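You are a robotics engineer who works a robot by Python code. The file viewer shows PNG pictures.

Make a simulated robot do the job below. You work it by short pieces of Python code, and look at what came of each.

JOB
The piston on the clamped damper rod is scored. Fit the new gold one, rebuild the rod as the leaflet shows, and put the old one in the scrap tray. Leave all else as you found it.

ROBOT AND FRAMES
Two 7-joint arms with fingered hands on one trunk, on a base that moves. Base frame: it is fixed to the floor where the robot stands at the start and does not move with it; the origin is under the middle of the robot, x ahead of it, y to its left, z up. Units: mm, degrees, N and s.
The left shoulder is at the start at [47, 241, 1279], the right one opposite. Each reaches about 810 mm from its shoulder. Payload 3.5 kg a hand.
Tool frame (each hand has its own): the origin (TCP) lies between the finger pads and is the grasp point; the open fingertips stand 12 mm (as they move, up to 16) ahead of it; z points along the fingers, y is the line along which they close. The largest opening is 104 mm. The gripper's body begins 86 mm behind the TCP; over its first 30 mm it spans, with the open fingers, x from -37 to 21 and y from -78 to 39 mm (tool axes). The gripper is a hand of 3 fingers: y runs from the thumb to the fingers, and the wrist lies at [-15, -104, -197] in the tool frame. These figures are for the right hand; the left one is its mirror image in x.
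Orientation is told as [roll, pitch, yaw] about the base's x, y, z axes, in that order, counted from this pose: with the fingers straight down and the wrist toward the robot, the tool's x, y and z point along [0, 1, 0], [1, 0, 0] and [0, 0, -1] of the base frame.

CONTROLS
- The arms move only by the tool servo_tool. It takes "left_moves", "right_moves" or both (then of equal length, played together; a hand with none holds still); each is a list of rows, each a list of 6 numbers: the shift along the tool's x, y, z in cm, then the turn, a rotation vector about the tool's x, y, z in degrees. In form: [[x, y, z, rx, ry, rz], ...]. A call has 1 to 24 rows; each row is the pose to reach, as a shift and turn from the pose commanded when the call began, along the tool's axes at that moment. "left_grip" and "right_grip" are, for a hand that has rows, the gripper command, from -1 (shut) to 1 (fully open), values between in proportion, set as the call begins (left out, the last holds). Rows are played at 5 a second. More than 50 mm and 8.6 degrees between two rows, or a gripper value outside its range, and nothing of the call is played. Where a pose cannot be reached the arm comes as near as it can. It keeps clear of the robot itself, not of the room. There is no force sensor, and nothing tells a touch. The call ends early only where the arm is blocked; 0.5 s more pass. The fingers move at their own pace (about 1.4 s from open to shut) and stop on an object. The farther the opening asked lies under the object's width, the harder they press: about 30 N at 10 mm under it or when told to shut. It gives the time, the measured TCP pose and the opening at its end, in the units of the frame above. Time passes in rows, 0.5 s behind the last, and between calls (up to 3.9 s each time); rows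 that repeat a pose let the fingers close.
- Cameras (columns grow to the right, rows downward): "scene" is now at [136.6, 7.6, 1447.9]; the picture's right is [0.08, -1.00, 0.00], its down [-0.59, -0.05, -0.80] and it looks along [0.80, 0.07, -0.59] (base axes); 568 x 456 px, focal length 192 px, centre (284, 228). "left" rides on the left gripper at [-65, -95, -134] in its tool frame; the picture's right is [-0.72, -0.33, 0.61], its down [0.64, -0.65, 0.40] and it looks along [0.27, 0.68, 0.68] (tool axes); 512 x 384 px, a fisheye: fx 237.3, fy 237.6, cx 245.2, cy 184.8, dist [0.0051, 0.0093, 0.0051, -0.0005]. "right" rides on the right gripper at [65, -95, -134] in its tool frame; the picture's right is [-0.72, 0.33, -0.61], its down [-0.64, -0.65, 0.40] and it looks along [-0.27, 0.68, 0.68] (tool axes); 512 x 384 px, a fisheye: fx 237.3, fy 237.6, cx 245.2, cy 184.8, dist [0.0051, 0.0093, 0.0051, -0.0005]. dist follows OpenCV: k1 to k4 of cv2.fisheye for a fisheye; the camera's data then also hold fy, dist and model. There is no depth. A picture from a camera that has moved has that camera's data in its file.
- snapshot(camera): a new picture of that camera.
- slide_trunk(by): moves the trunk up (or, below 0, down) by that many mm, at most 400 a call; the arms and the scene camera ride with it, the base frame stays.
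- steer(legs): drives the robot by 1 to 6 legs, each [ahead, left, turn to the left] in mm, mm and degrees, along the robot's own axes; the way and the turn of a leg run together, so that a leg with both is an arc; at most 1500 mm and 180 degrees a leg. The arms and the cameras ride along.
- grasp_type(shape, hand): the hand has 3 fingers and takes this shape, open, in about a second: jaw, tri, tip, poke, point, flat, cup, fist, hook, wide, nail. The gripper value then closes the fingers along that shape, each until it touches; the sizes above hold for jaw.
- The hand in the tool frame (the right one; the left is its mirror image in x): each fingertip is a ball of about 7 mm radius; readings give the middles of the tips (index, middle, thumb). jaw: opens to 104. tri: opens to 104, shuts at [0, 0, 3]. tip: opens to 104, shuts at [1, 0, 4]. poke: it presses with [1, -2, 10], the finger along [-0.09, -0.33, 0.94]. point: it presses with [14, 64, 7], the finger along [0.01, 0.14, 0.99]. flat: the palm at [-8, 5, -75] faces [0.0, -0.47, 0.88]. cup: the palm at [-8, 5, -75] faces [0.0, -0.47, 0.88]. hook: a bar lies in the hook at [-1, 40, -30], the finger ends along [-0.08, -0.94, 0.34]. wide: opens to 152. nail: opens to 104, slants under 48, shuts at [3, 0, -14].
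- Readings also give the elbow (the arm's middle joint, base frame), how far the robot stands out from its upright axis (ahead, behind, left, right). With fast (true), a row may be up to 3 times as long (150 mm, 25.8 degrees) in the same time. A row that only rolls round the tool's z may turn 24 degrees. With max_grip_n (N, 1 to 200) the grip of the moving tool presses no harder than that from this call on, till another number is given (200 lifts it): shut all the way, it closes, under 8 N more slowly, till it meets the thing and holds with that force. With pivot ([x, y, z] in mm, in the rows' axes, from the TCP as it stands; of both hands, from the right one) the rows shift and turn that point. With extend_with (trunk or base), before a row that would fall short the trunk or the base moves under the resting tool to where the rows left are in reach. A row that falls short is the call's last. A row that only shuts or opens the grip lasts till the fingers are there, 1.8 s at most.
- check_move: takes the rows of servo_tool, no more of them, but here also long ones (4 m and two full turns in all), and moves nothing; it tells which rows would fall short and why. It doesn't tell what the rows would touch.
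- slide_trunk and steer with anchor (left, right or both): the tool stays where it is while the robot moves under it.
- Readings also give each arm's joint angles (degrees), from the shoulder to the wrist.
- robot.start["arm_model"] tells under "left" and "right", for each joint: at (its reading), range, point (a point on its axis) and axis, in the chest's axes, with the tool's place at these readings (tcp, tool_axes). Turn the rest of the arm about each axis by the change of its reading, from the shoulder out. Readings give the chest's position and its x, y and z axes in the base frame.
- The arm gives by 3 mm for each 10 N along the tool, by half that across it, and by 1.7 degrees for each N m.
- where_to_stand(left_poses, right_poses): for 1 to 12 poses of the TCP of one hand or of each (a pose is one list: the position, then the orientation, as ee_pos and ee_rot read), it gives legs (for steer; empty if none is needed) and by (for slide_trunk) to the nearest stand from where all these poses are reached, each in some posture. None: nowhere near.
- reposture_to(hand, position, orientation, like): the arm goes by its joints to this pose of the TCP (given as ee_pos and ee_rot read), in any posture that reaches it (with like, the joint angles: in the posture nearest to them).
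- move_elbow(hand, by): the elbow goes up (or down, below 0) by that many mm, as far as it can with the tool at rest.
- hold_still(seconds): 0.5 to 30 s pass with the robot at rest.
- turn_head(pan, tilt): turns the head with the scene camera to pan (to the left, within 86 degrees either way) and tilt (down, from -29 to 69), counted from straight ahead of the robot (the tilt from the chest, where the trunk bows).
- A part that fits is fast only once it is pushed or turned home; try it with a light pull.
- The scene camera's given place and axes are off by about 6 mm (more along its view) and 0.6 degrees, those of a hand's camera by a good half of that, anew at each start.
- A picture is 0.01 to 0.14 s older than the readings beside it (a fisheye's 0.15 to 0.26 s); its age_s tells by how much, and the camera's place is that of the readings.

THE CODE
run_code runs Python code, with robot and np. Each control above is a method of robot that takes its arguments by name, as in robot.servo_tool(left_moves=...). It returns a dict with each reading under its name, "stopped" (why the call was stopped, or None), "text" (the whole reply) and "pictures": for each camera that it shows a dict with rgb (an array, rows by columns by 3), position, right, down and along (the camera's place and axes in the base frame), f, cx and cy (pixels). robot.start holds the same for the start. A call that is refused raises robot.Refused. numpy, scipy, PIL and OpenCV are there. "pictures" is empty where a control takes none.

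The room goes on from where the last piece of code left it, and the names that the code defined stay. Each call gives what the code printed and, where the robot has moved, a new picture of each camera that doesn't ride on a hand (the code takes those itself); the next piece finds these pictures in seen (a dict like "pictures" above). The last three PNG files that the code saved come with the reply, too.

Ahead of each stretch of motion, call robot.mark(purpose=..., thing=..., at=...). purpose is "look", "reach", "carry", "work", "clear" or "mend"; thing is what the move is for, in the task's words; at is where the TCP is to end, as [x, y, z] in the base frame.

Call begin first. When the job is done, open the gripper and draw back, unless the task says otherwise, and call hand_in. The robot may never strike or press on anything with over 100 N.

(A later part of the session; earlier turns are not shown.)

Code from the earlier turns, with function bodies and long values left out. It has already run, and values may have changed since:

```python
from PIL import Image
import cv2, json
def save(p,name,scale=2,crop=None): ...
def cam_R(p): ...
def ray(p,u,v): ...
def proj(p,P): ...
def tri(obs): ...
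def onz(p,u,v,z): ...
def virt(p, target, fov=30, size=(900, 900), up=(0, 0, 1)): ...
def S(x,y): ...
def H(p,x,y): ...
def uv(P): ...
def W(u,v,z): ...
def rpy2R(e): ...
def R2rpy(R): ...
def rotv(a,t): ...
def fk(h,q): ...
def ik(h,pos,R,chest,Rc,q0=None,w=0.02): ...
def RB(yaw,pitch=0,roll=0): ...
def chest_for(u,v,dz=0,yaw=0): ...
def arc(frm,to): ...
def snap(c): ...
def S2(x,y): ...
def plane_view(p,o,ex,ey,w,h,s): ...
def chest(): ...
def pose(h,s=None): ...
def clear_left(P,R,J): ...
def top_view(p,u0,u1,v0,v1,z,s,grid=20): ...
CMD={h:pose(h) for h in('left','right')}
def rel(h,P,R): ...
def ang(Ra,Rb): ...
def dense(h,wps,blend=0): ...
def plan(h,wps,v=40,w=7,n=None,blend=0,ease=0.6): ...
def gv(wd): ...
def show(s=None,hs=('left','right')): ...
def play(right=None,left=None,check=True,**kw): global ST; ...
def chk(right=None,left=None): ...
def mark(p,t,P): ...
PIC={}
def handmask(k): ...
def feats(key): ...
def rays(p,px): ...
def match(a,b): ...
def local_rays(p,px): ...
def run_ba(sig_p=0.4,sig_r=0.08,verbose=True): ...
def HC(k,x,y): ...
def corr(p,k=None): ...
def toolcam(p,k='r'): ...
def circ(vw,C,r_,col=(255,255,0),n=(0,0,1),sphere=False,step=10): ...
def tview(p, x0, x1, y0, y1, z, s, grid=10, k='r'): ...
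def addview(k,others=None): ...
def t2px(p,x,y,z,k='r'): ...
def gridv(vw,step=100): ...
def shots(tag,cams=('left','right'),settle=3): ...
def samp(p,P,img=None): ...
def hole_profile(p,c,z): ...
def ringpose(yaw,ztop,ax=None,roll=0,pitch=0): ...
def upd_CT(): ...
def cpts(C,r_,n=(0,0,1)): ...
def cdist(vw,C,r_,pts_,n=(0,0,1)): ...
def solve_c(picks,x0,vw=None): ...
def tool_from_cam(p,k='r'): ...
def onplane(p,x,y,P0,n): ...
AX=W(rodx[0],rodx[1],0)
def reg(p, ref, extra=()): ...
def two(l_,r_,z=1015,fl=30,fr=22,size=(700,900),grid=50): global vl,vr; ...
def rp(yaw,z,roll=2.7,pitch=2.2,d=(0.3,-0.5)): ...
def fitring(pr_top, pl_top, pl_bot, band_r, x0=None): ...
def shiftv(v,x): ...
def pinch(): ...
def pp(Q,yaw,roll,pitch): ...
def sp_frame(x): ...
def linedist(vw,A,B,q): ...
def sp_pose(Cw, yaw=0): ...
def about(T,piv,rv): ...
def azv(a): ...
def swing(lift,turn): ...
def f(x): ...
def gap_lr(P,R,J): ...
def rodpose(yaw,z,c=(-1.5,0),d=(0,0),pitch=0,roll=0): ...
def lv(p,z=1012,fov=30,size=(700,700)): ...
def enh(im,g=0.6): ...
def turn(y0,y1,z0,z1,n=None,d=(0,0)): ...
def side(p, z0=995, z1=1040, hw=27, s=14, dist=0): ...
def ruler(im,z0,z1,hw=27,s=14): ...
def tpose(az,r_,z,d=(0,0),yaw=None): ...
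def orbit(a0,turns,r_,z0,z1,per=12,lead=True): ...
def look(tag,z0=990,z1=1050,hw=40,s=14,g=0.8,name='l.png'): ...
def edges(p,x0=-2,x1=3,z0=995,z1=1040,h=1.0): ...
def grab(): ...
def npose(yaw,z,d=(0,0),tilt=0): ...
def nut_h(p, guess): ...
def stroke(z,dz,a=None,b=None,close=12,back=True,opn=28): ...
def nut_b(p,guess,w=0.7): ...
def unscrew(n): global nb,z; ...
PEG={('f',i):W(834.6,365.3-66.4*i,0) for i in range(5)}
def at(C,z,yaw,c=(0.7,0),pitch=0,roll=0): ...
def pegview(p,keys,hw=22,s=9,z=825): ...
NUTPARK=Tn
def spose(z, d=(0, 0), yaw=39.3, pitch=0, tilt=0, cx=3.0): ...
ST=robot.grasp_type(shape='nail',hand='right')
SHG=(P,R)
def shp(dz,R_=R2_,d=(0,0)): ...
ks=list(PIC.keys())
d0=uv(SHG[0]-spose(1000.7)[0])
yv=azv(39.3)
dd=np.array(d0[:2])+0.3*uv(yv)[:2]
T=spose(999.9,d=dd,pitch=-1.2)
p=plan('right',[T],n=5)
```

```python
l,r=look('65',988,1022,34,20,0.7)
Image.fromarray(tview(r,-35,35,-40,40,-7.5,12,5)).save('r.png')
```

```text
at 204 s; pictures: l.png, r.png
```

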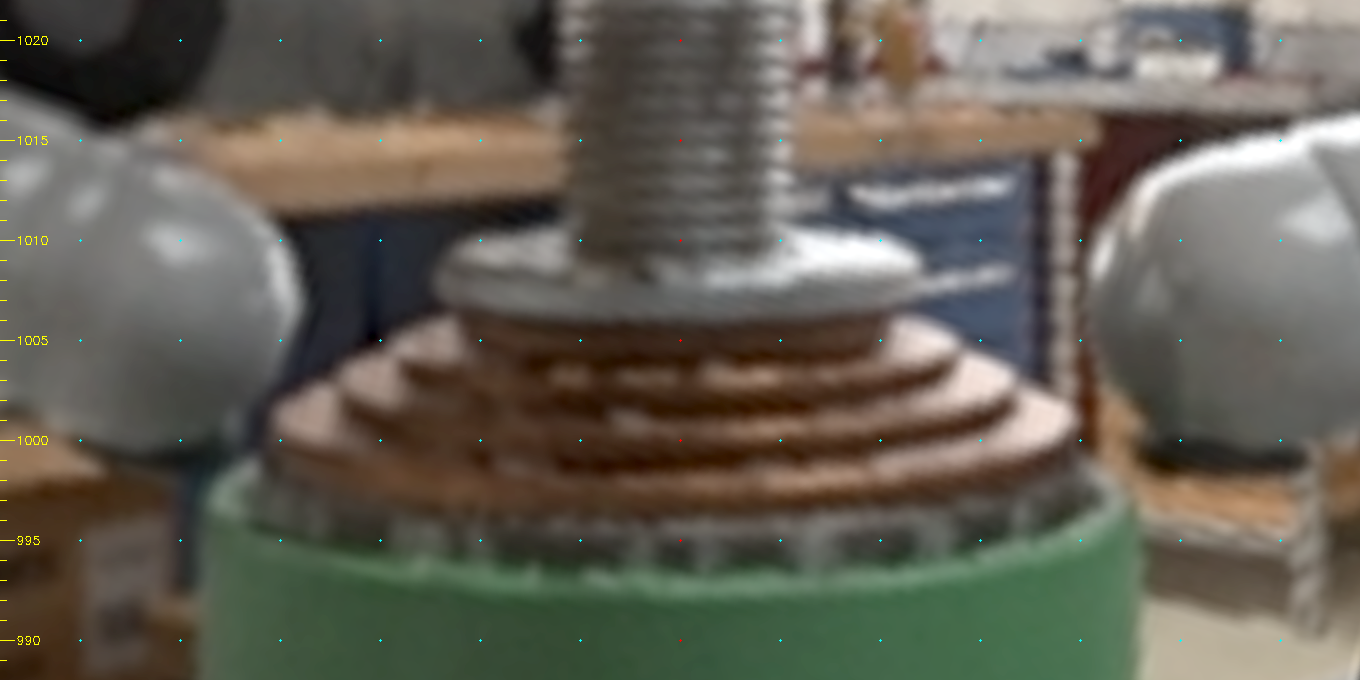

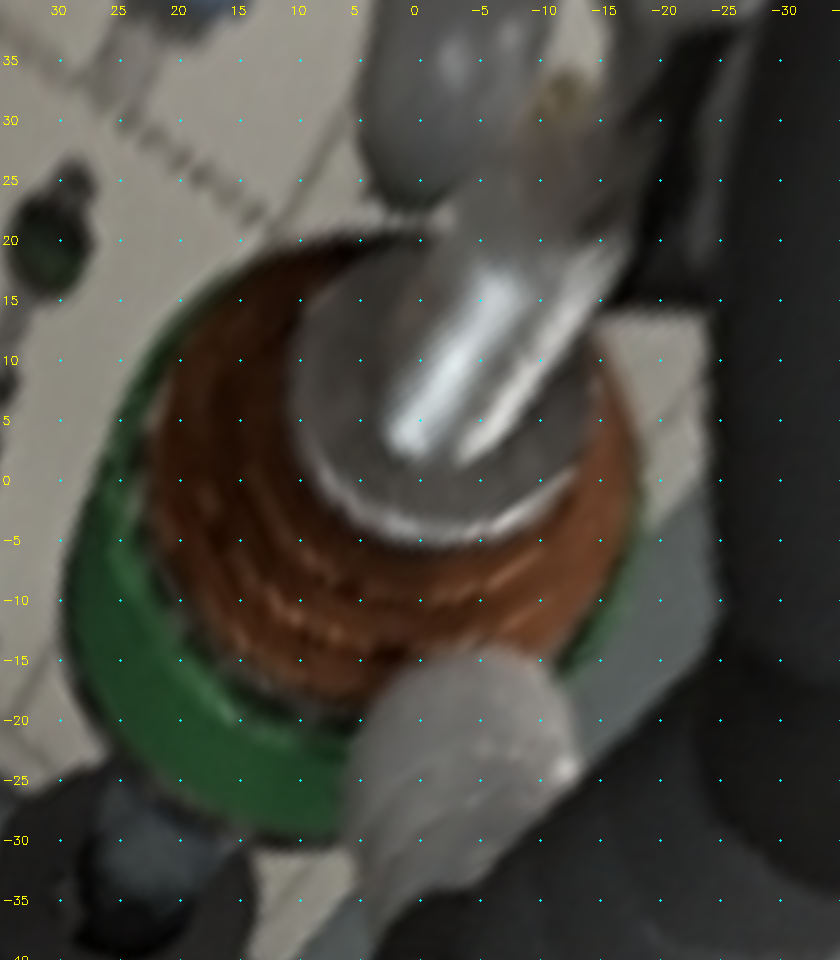

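```python
T=(CMD['right'][0]+[0,0,0.6],CMD['right'][1])
mark('reach','copper shims and washer',T[0])
play(right=[T]*3,right_grip=gv(26),max_grip_n=5)
show(hs=['right']); print(ST['right_fingertips'])
```

```text
right uvz [823.4 476.9 993.8] rpy [ 0.3 -1.1 39.1] err [1.3 0.1 0.8] 0.4deg w 32.9 q [72, 25, -81, 104, 46, -64, 42]
t 205.3 stopped None chest [ 371.5  473.  1281.1]
[[2.3, 22.8, -14.0], [-9.9, -3.2, -53.8], [1.0, -24.6, -15.3]]
at 205 s; pictures: scene
```

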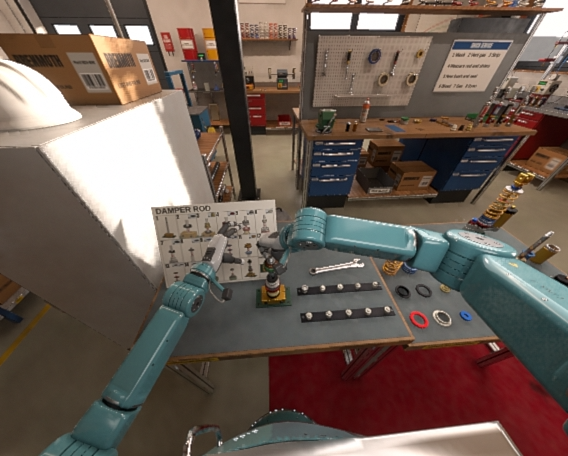

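```python
l,r=look('66',988,1022,34,20,0.7)
Image.fromarray(tview(r,-35,35,-40,40,-7.5,12,5)).save('r.png')
```

```text
at 205 s; pictures: l.png, r.png
```

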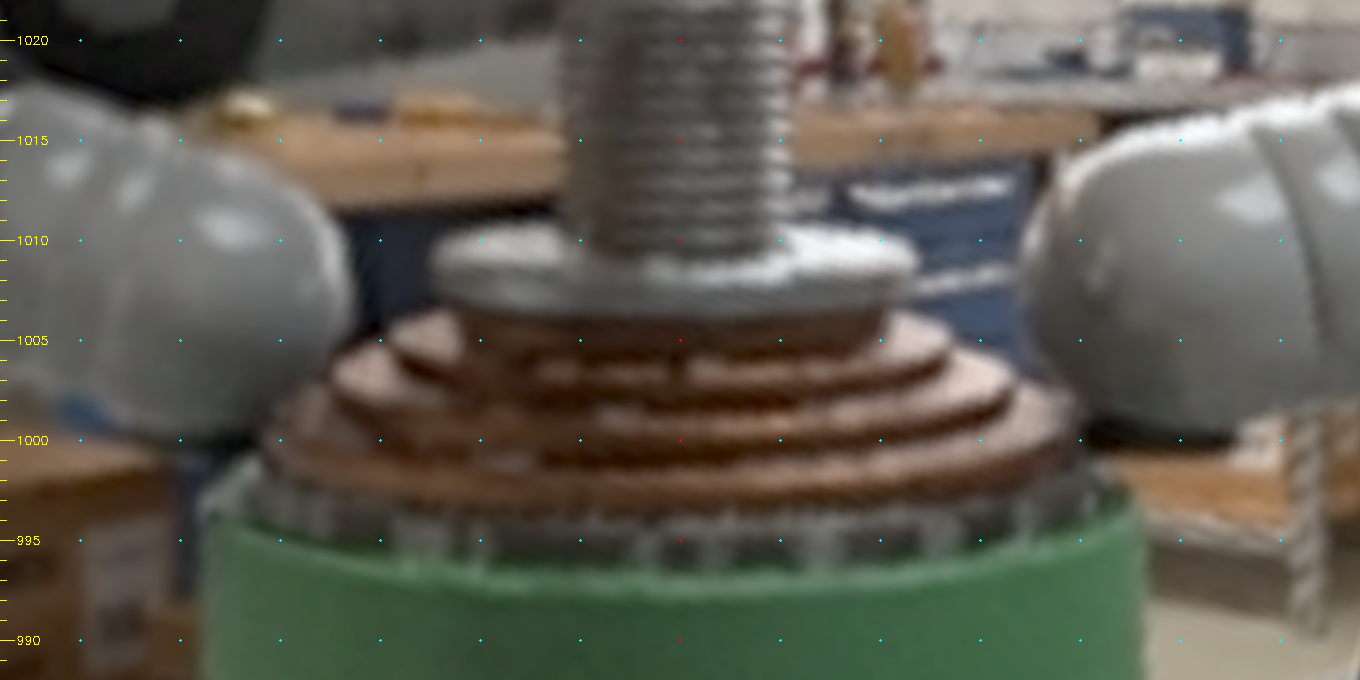

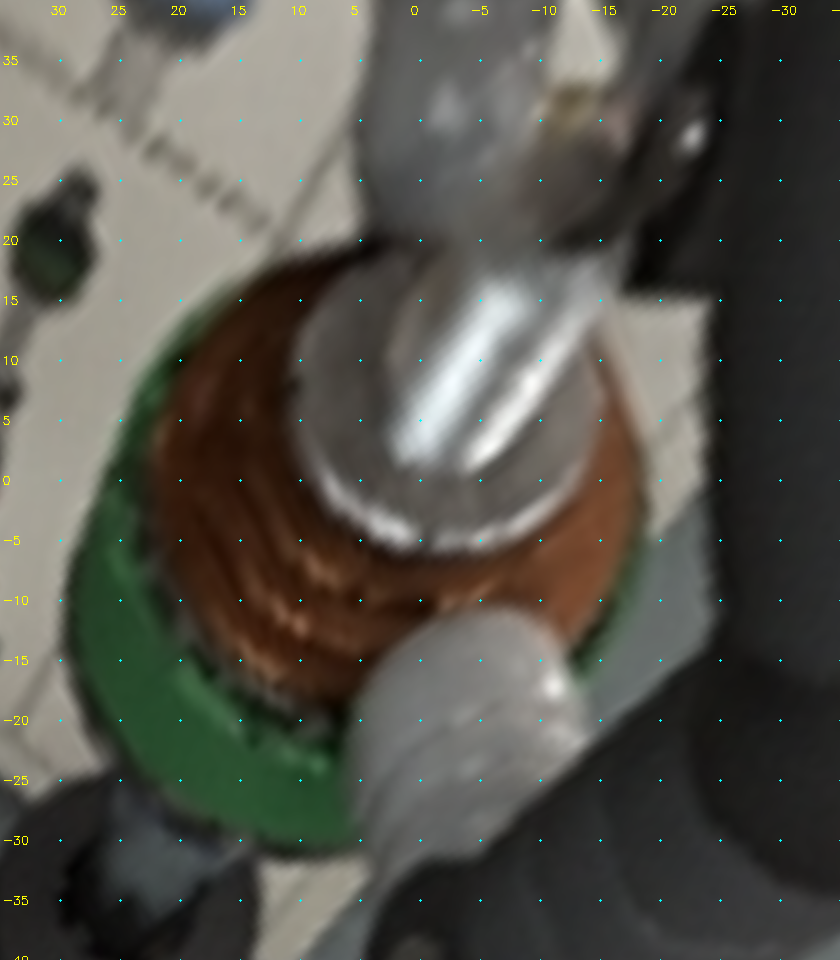

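```python
SHG=CMD['right']
T=(SHG[0]+[0,0,8],SHG[1])
mark('carry','copper shims and washer',T[0])
play(right=plan('right',[T],n=4))
show(hs=['right']); print(ST['right_fingertips'])
```

```text
right uvz [ 822.1  475.6 1002.6] rpy [ 0.3 -1.1 39.1] err [ 0.1 -1.2  1.6] 0.4deg w 32.9 q [73, 25, -80, 104, 47, -65, 42]
t 206.6 stopped None chest [ 371.5  473.1 1281.1]
[[2.3, 24.0, -14.3], [-9.9, -3.2, -53.8], [1.0, -24.6, -15.3]]
at 207 s; pictures: scene
```

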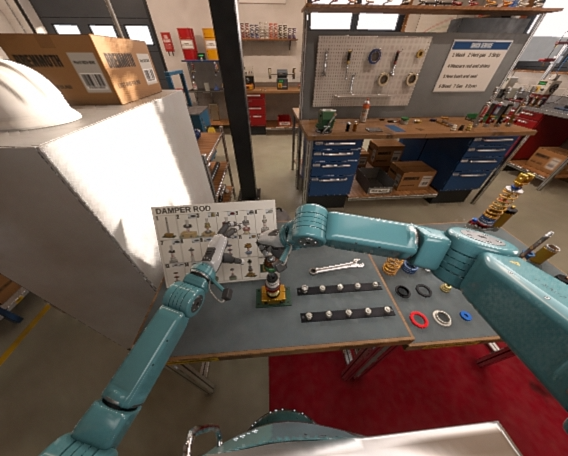

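```python
l,r=look('67',992,1026,34,20,0.7)
Image.fromarray(tview(r,-35,35,-40,40,-7.5,12,5)).save('r.png')
```

```text
at 207 s; pictures: l.png, r.png
```

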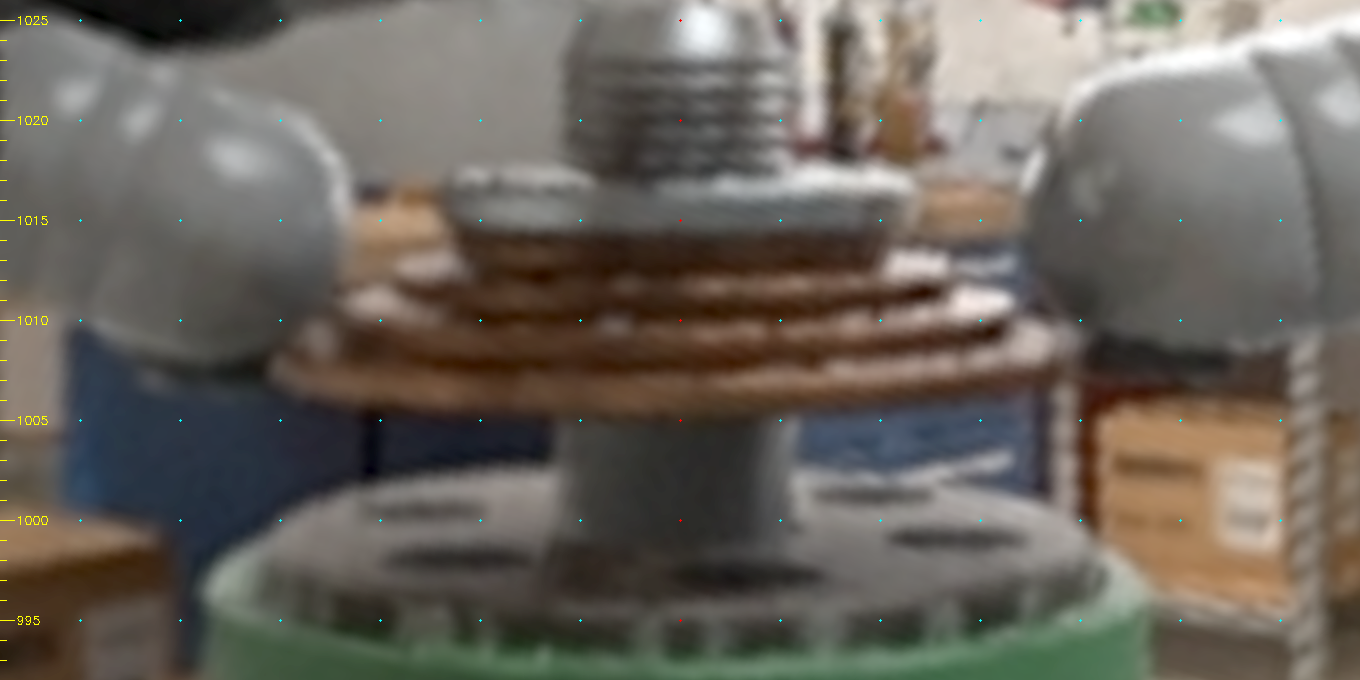

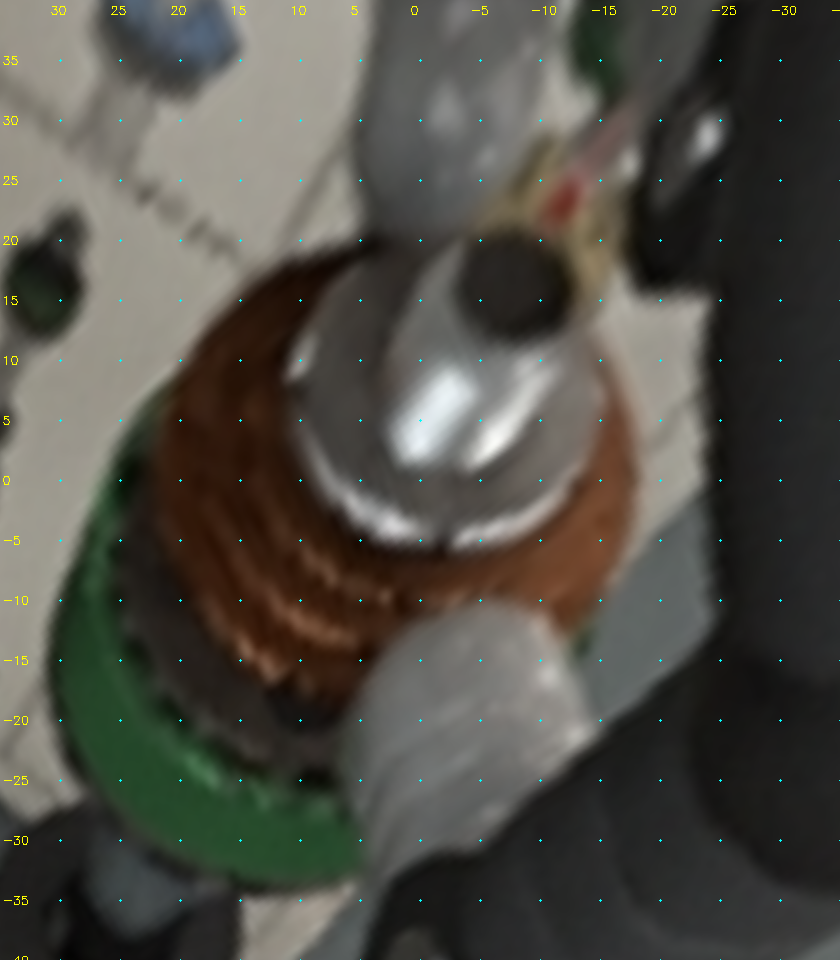

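```python
T=(SHG[0]+[0,0,16],SHG[1])
mark('carry','copper shims and washer',T[0])
play(right=plan('right',[T],n=4))
show(hs=['right']); print(ST['right_fingertips'])
```

```text
right uvz [ 823.4  475.9 1009.6] rpy [ 0.3 -1.1 39.1] err [ 1.3 -1.   0.6] 0.4deg w 31.1 q [74, 25, -80, 104, 48, -66, 42]
t 207.7 stopped None chest [ 371.5  473.1 1281.1]
[[1.7, 22.6, -13.6], [-9.4, -3.2, -55.9], [1.6, -24.8, -14.5]]
at 208 s; pictures: scene
```

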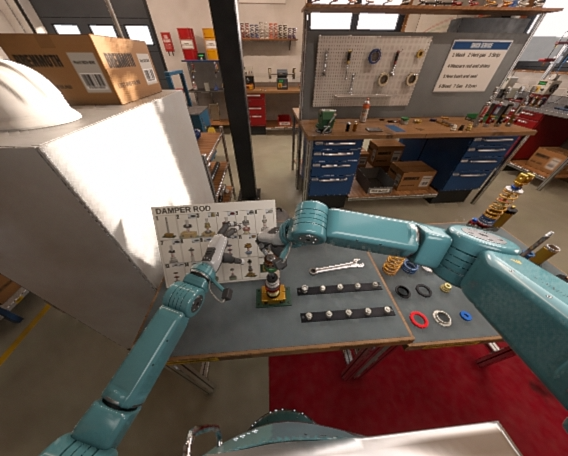

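```python
l,r=look('68',1000,1034,34,20,0.7)
Image.fromarray(tview(r,-35,35,-40,40,-7.5,12,5)).save('r.png')
```

```text
at 208 s; pictures: l.png, r.png
```

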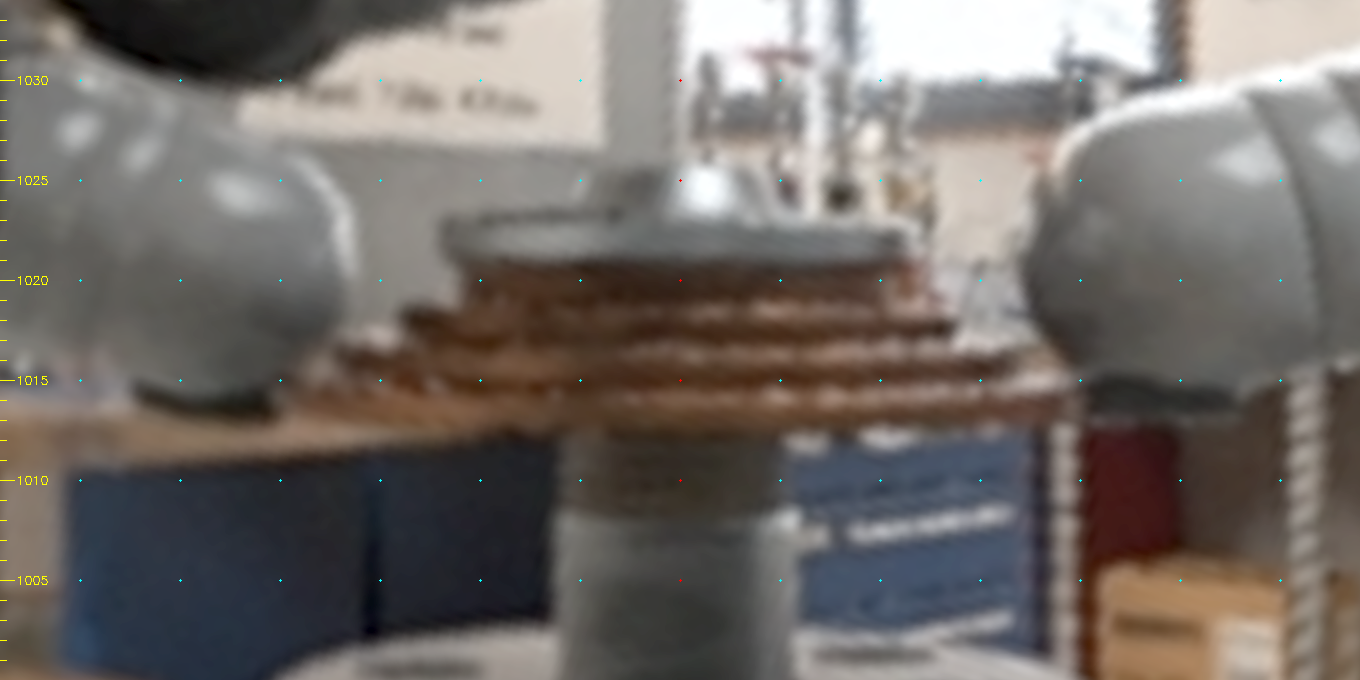

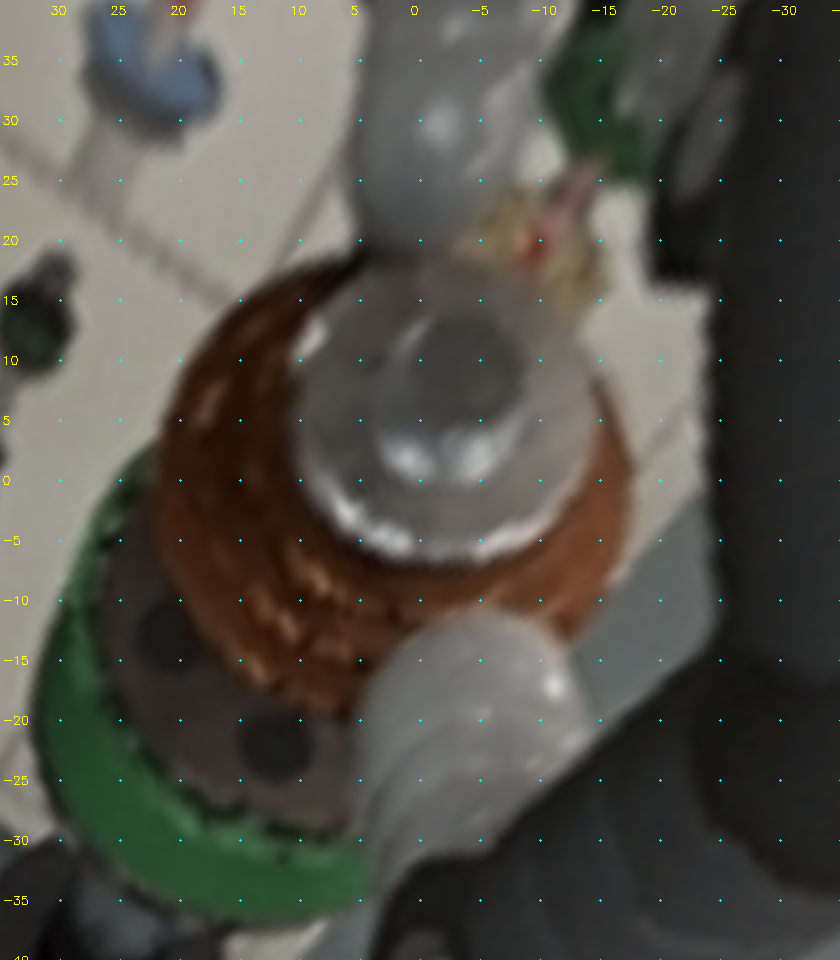

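```python
l,r=look('69',1000,1034,34,20,0.7)
print(l.get('age_s'), r.get('age_s'))
print(tool_from_cam(r) if True else '')
for k in ['66r','67r','68r','69r']:
    P,R=tool_from_cam(PIC[k])[:2]; print(k,uv(P),uv(PIC[k]['cmd']['right'][0]))
```

```text
0.2 0.245
(array([ 949.5,   -1.4, 1008.5]), array([[-0.2,  1. ,  0. ],
       [ 1. ,  0.2,  0. ],
       [ 0. ,  0. , -1. ]]))
66r [820.4 476.5 992.9] [822.1 476.8 993. ]
67r [ 820.8  476.9 1000. ] [ 822.1  476.8 1001. ]
68r [ 821.3  476.4 1008.5] [ 822.1  476.8 1009. ]
69r [ 821.3  476.4 1008.5] [ 822.1  476.8 1009. ]
at 208 s; pictures: l.png
```

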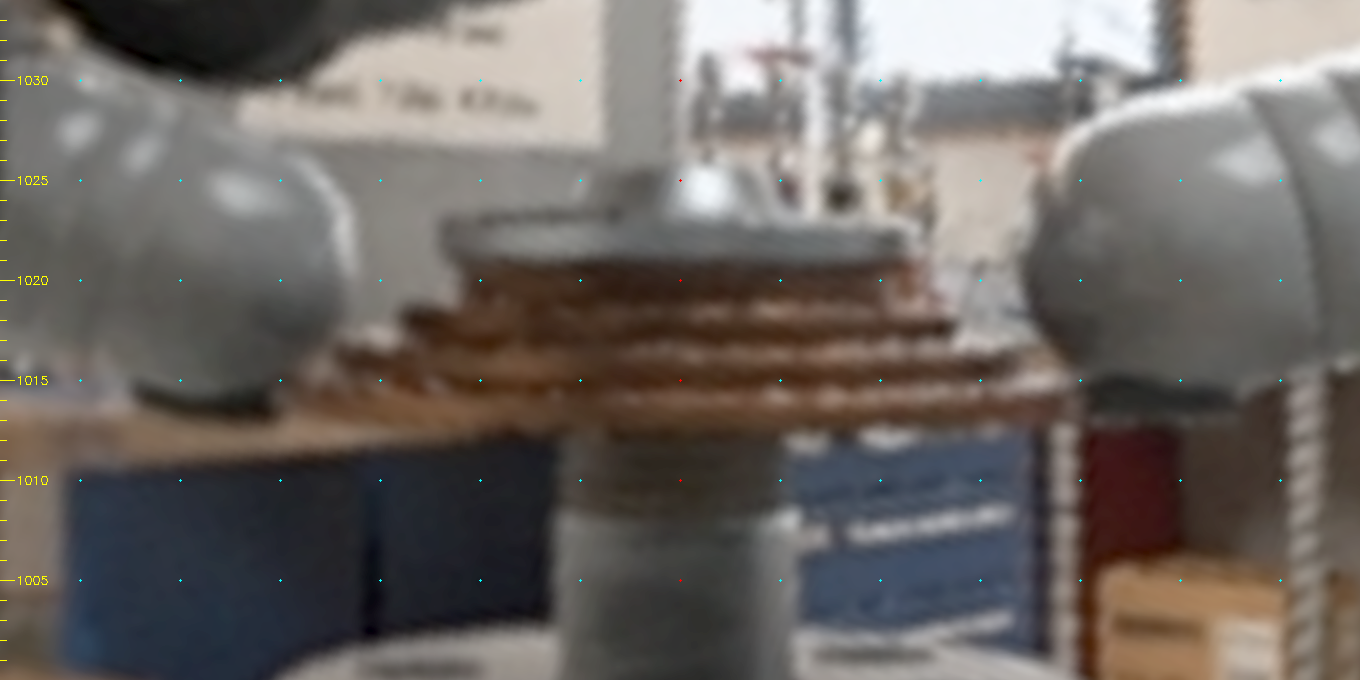

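```python
def avgpic(c,n=6):
    ps=[snap(c) for _ in range(n)]
    p=dict(ps[-1]); p['rgb']=np.clip(np.mean([q['rgb'].astype(float) for q in ps],0),0,255).astype(np.uint8); p['st']=ST; p['cam']=c[0]; p['cmd']=dict(CMD); return p
ra=avgpic('right'); la=avgpic('left')
Image.fromarray(enh(tview(ra,-14,18,-16,16,-15.4,30,2),0.7)).save('r.png')
Image.fromarray(ruler(enh(side(la,1005,1029,22,32),0.7),1005,1029,22,32)).save('l.png')
```

```text
at 208 s; pictures: r.png, l.png
```

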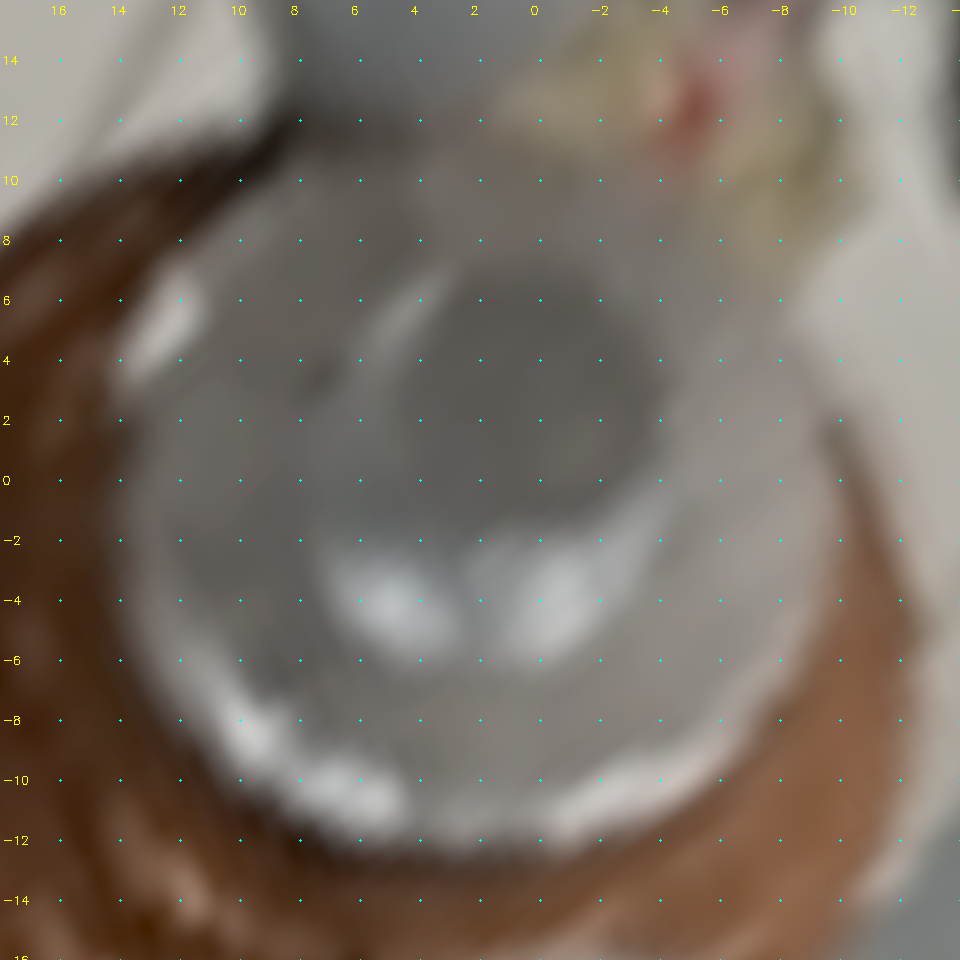

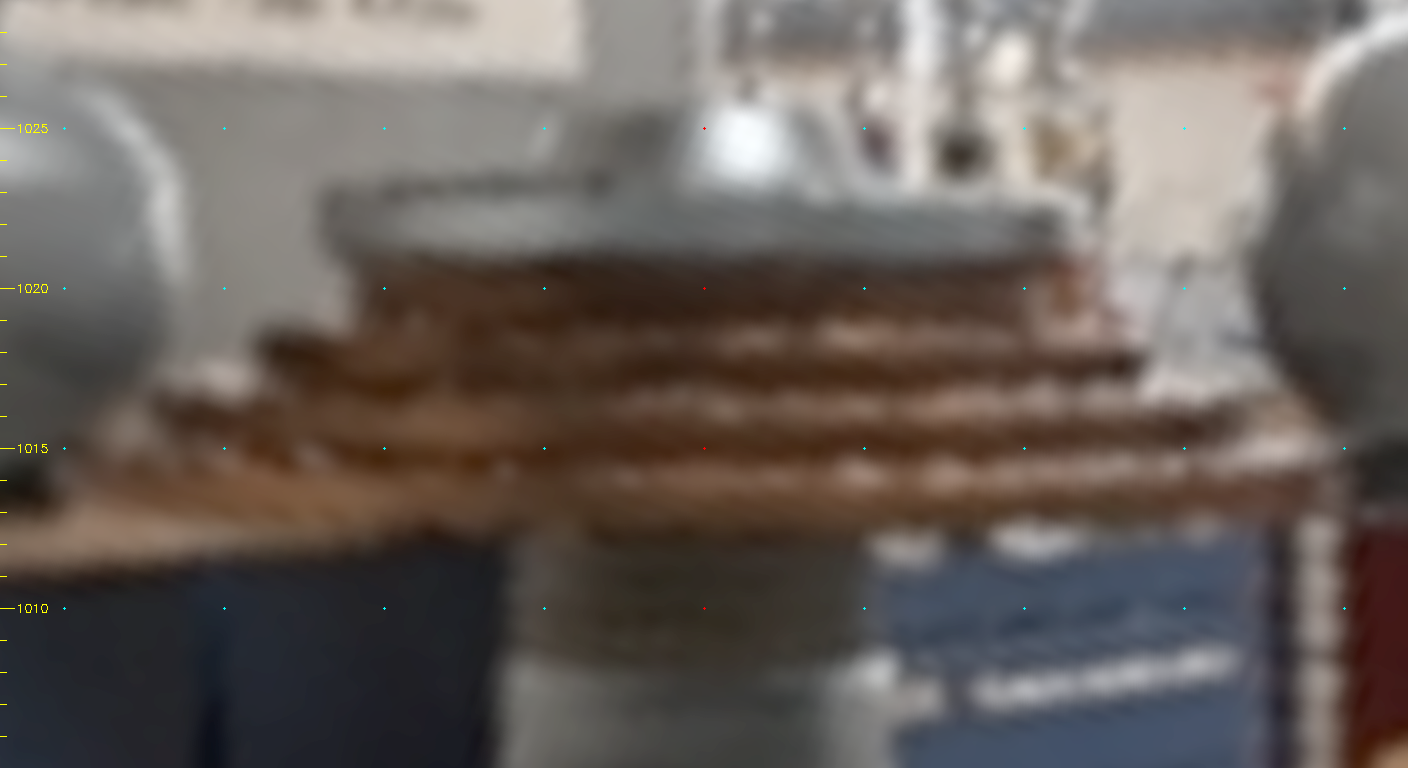

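```python
T=(SHG[0]+[0,0,18.5],SHG[1])
mark('carry','copper shims and washer',T[0])
play(right=plan('right',[T],n=2))
show(hs=['right']); print(ST['right_fingertips'])
```

```text
right uvz [ 823.   474.8 1012.2] rpy [ 0.3 -1.1 39.1] err [ 0.9 -2.   0.7] 0.4deg w 31.2 q [74, 25, -80, 105, 48, -66, 42]
t 208.3 stopped None chest [ 371.4  473.  1281.1]
[[1.7, 22.6, -13.6], [-9.4, -3.2, -55.9], [1.6, -24.8, -14.5]]
at 208 s; pictures: scene
```

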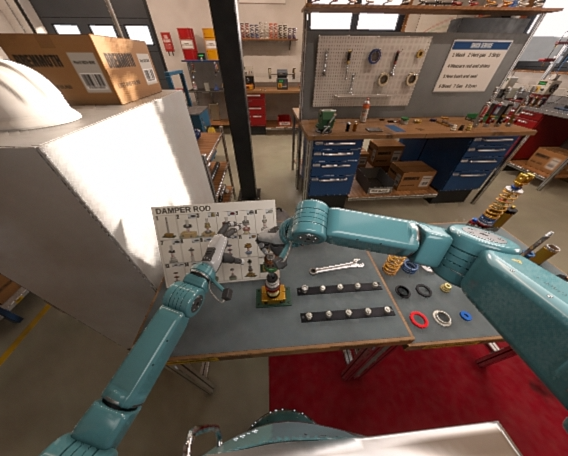

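```python
l,r=look('70',1000,1034,34,20,0.7)
Image.fromarray(tview(r,-35,35,-40,40,-7.5,12,5)).save('r.png')
```

```text
at 208 s; pictures: l.png, r.png
```

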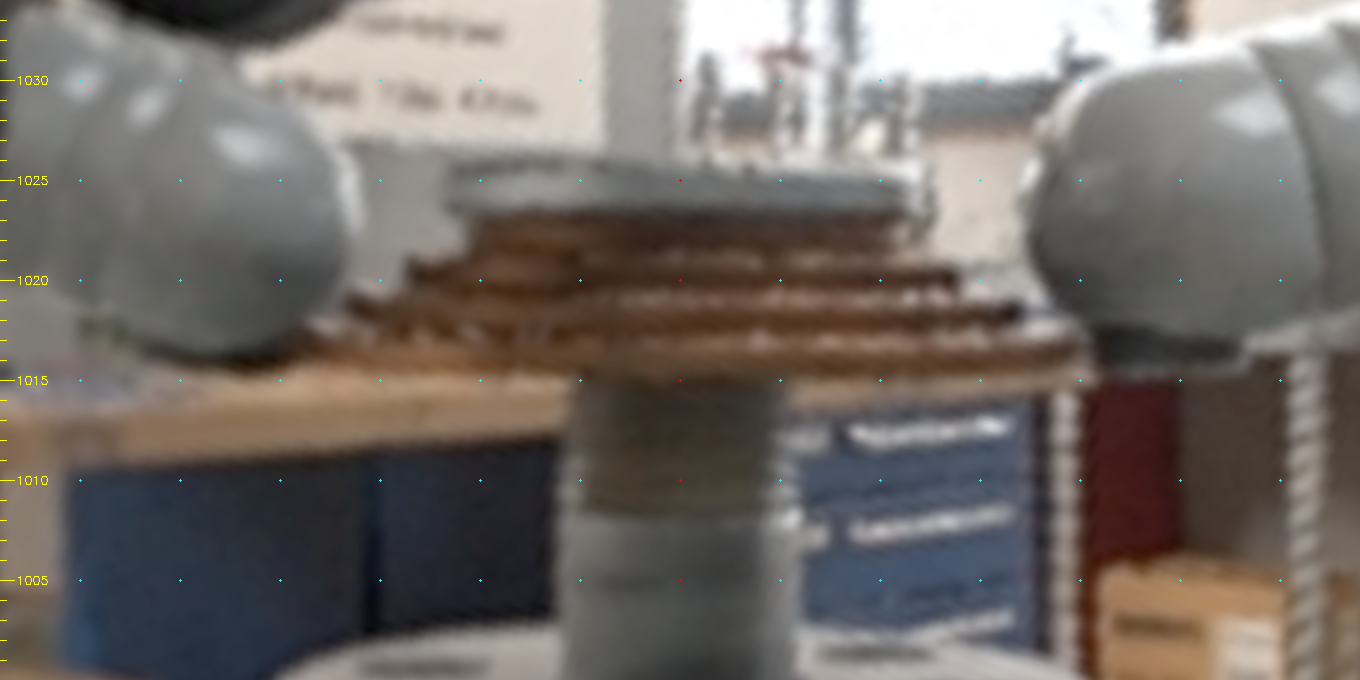

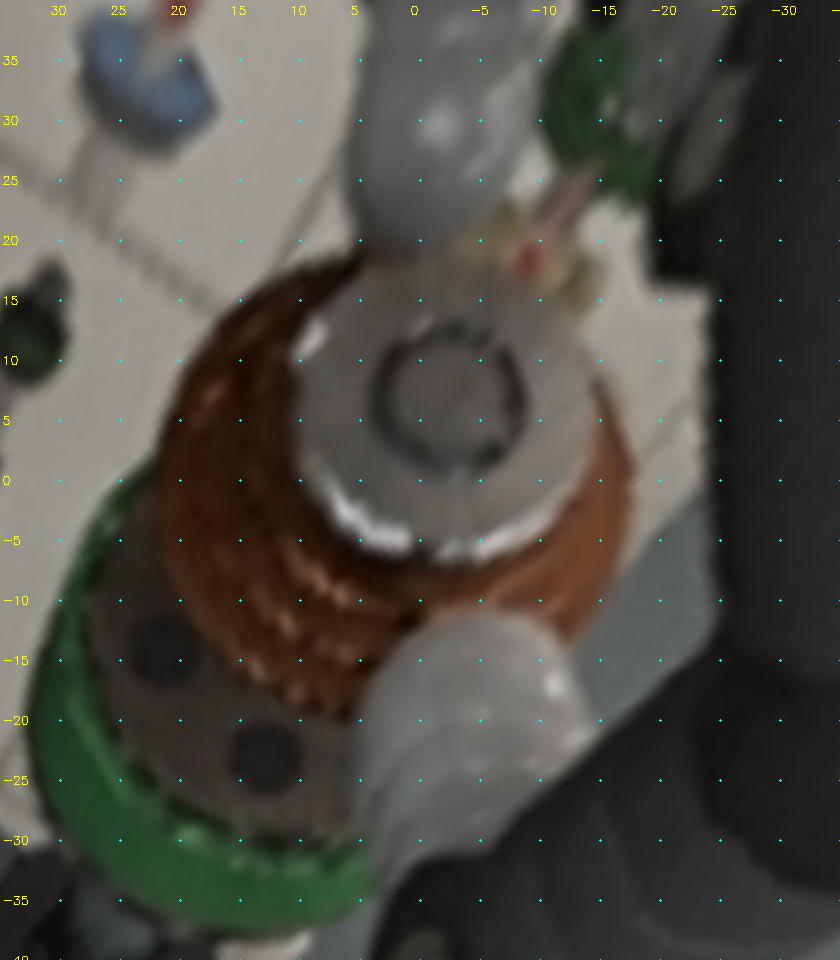

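```python
print('nutpark',uv(NUTPARK[0]+NUTPARK[1]@np.array([0.7,0,3.5])),uv(PEG[('f',0)]))
Pc,Rc0=CMD['right']
for key in [('f',1),('n',0),('n',1)]:
    d=PEG[key]-AX; d[2]=0
    T=(np.array([Pc[0]+d[0],Pc[1]+d[1],815.5]),Rc0)
    print(key,uv(T[0]),ik('right',T[0],T[1],*chest(),ST['right_joint angles']))
```

```text
nutpark [834.1 366.4 825. ] [834.6 365.3   0. ]
('f', 1) [835.8 297.6 815.5] (array([ 58.4,  43.8, -90.2,  87.9,  48.9, -28. ,  21.3]), np.float64(0.01439750610867112), array([[ 488.9,   62. , 1279.6],
       [ 455.2,    4.1, 1279.6],
       [ 469.3,  -76.6, 1241.3],
       [ 526.7, -255.2, 1140.2],
       [ 606.2, -253.6, 1090.7],
       [ 767.2, -195.2, 1010.5],
       [ 800.8, -189.8,  967.2]]))
('n', 0) [741.5 364.  815.5] (array([ 47.2,  43.5, -86.5, 107.8,  20.6, -43. ,  45. ]), np.float64(0.011560559779050687), array([[ 488.9,   62. , 1279.6],
       [ 455.2,    4.1, 1279.6],
       [ 462.5,  -72.2, 1231.6],
       [ 502.7, -239.7, 1106.2],
       [ 578.3, -205.4, 1062.9],
       [ 719.2,  -90.4, 1010.5],
       [ 752.7,  -85. ,  967.2]]))
('n', 1) [741.5 297.6 815.5] (array([ 47.5,  53.7, -86.8, 108.6,  25.5, -34.2,  39.7]), np.float64(0.01220584971108434), array([[ 488.9,   62. , 1279.6],
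       [ 455.2,    4.1, 1279.6],
       [ 450.2,  -77.4, 1240.6],
       [ 461.7, -261.3, 1133.8],
       [ 537.4, -240.3, 1082.8],
       [ 685.8, -147.8, 1010.5],
       [ 719.3, -142.4,  967.2]]))
at 208 s; pictures: none, as the robot has not moved
```

```python
Pc,Rs0=CMD['right']
d=PEG[('n',0)]-AX; d[2]=0
Pp=Pc+d+W(-0.3,0.5,0)
def Z(P,z): return np.array([P[0],P[1],z])
mark('carry','copper shims and washer',Z(Pp,829))
p1=plan('right',[(Z(Pc,1030),Rs0)],n=4,ease=0.3)
play(right=p1)
p2=plan('right',[(Z(Pc+0.15*d,1036),Rs0),(Z(Pc+0.7*d,1032),Rs0),(Z(Pp,960),Rs0),(Z(Pp,829),Rs0)],n=20,blend=25,ease=0.9)
print(np.array([uv(x[0]) for x in p2]))
show(hs=['right'])
```

```text
[[ 819.8  473.7 1031.1]
 [ 815.9  468.2 1033.1]
 [ 809.9  459.7 1034.2]
 [ 802.1  448.8 1034.8]
 [ 792.8  435.8 1034.4]
 [ 782.3  421.1 1033.5]
 [ 771.2  405.6 1030. ]
 [ 761.4  392.  1017.8]
 [ 754.6  382.8  999.5]
 [ 748.   373.8  979.9]
 [ 743.1  367.2  959.6]
 [ 741.2  364.6  938. ]
 [ 741.2  364.5  917. ]
 [ 741.2  364.5  897.5]
 [ 741.2  364.5  879.5]
 [ 741.2  364.5  863.5]
 [ 741.2  364.5  850. ]
 [ 741.2  364.5  839.5]
 [ 741.2  364.5  832.5]
 [ 741.2  364.5  829. ]]
right uvz [ 823.1  475.4 1030.4] rpy [ 0.3 -1.1 39.1] err [ 1.  -1.4  0.4] 0.4deg w 31.4 q [77, 25, -79, 105, 51, -68, 43]
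t 209.6 stopped None chest [ 371.   473.4 1280.3]
at 210 s; pictures: scene
```

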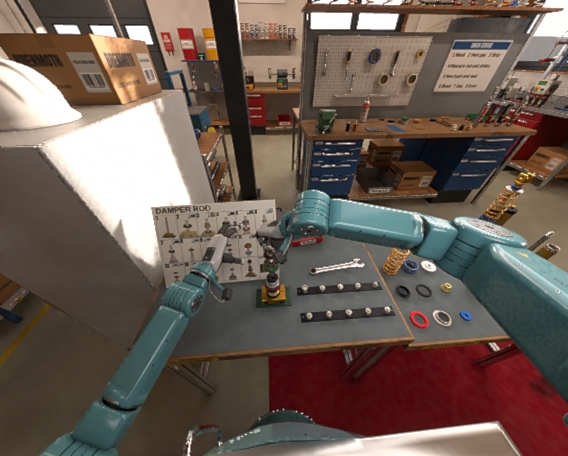

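```python
l,r=look('71',1016,1050,34,20,0.7)
Image.fromarray(tview(r,-35,35,-40,40,-7.5,12,5)).save('r.png')
```

```text
at 210 s; pictures: l.png, r.png
```

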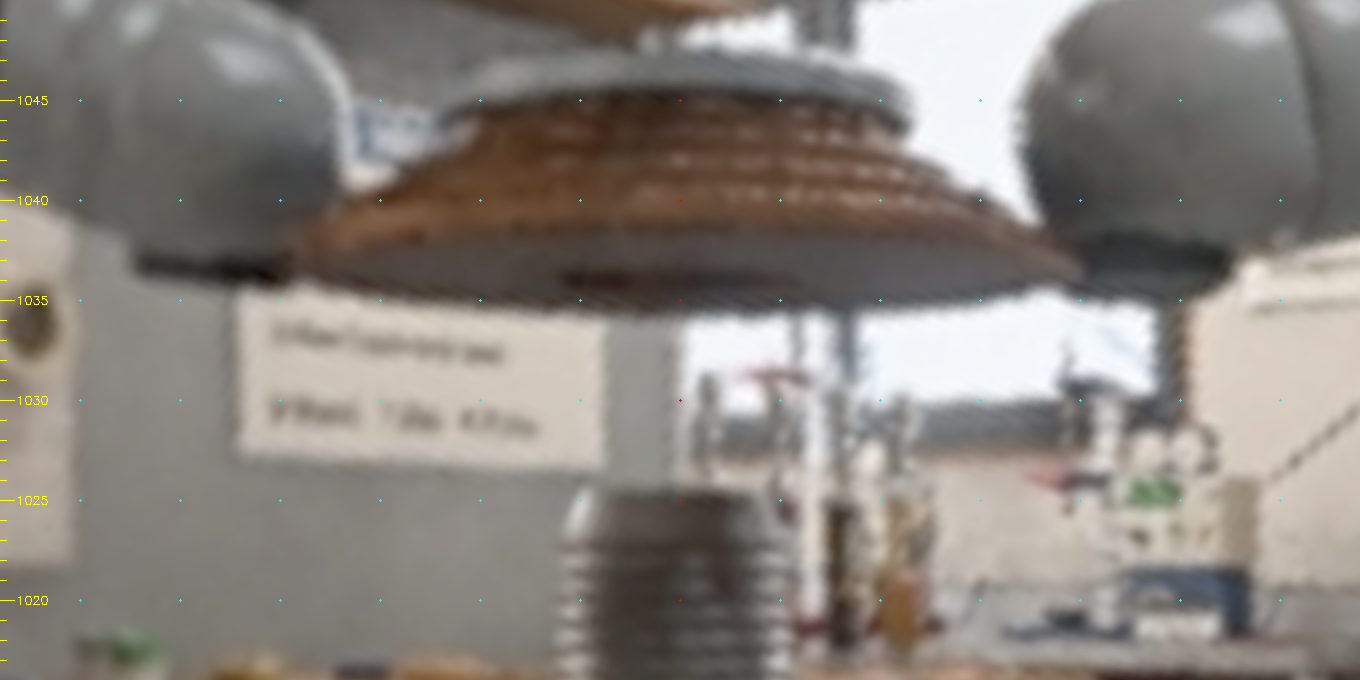

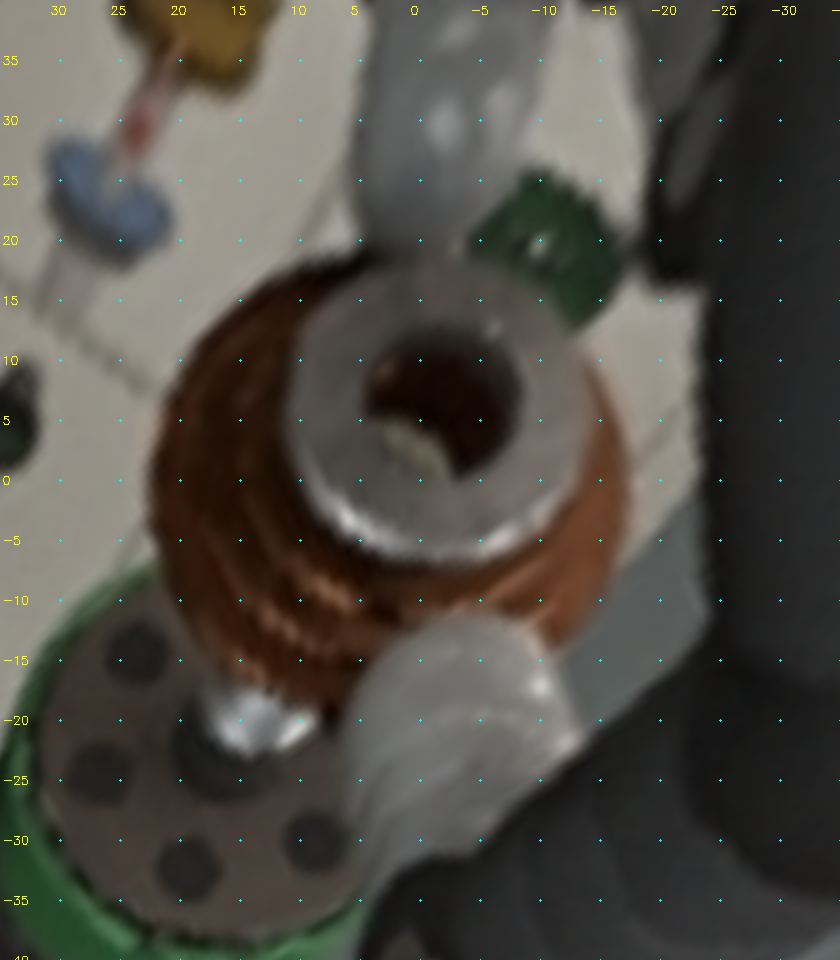

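```python
play(right=p2)
show(hs=['right']); print(ST['right_fingertips'])
```

```text
right uvz [739.9 364.2 829.6] rpy [ 0.  -1.3 39.1] err [-1.3 -0.3  0.6] 0.2deg w 31.9 q [50, 44, -88, 110, 21, -45, 46]
t 213.9 stopped None chest [ 371.2  473.4 1279.8]
[[1.4, 22.7, -15.4], [-9.1, -3.2, -53.9], [1.4, -24.6, -14.3]]
at 214 s; pictures: scene
```

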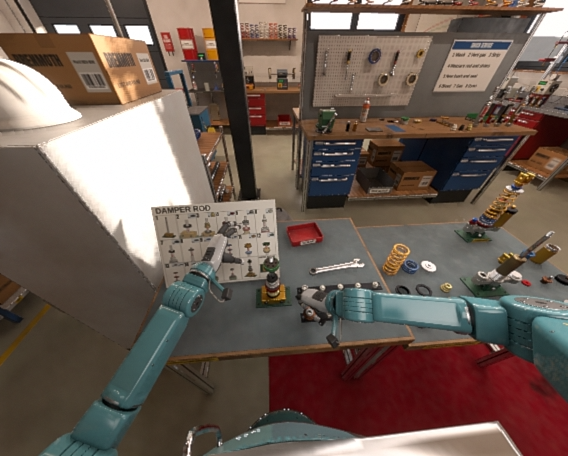

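```python
r=shots('72',cams=('right',),settle=0)[0]
Image.fromarray(enh(tview(r,-35,35,-45,35,-7.5,12,5),0.8)).save('r.png')
Image.fromarray(enh(pegview(corr(r),[('n',0),('n',1),('f',0),('f',1)]),0.8)).save('p.png')
Image.fromarray(cv2.resize(enh(r['rgb'],0.8),None,fx=2,fy=2,interpolation=cv2.INTER_CUBIC)).save('raw.png')
```

```text
at 214 s; pictures: r.png, p.png, raw.png
```

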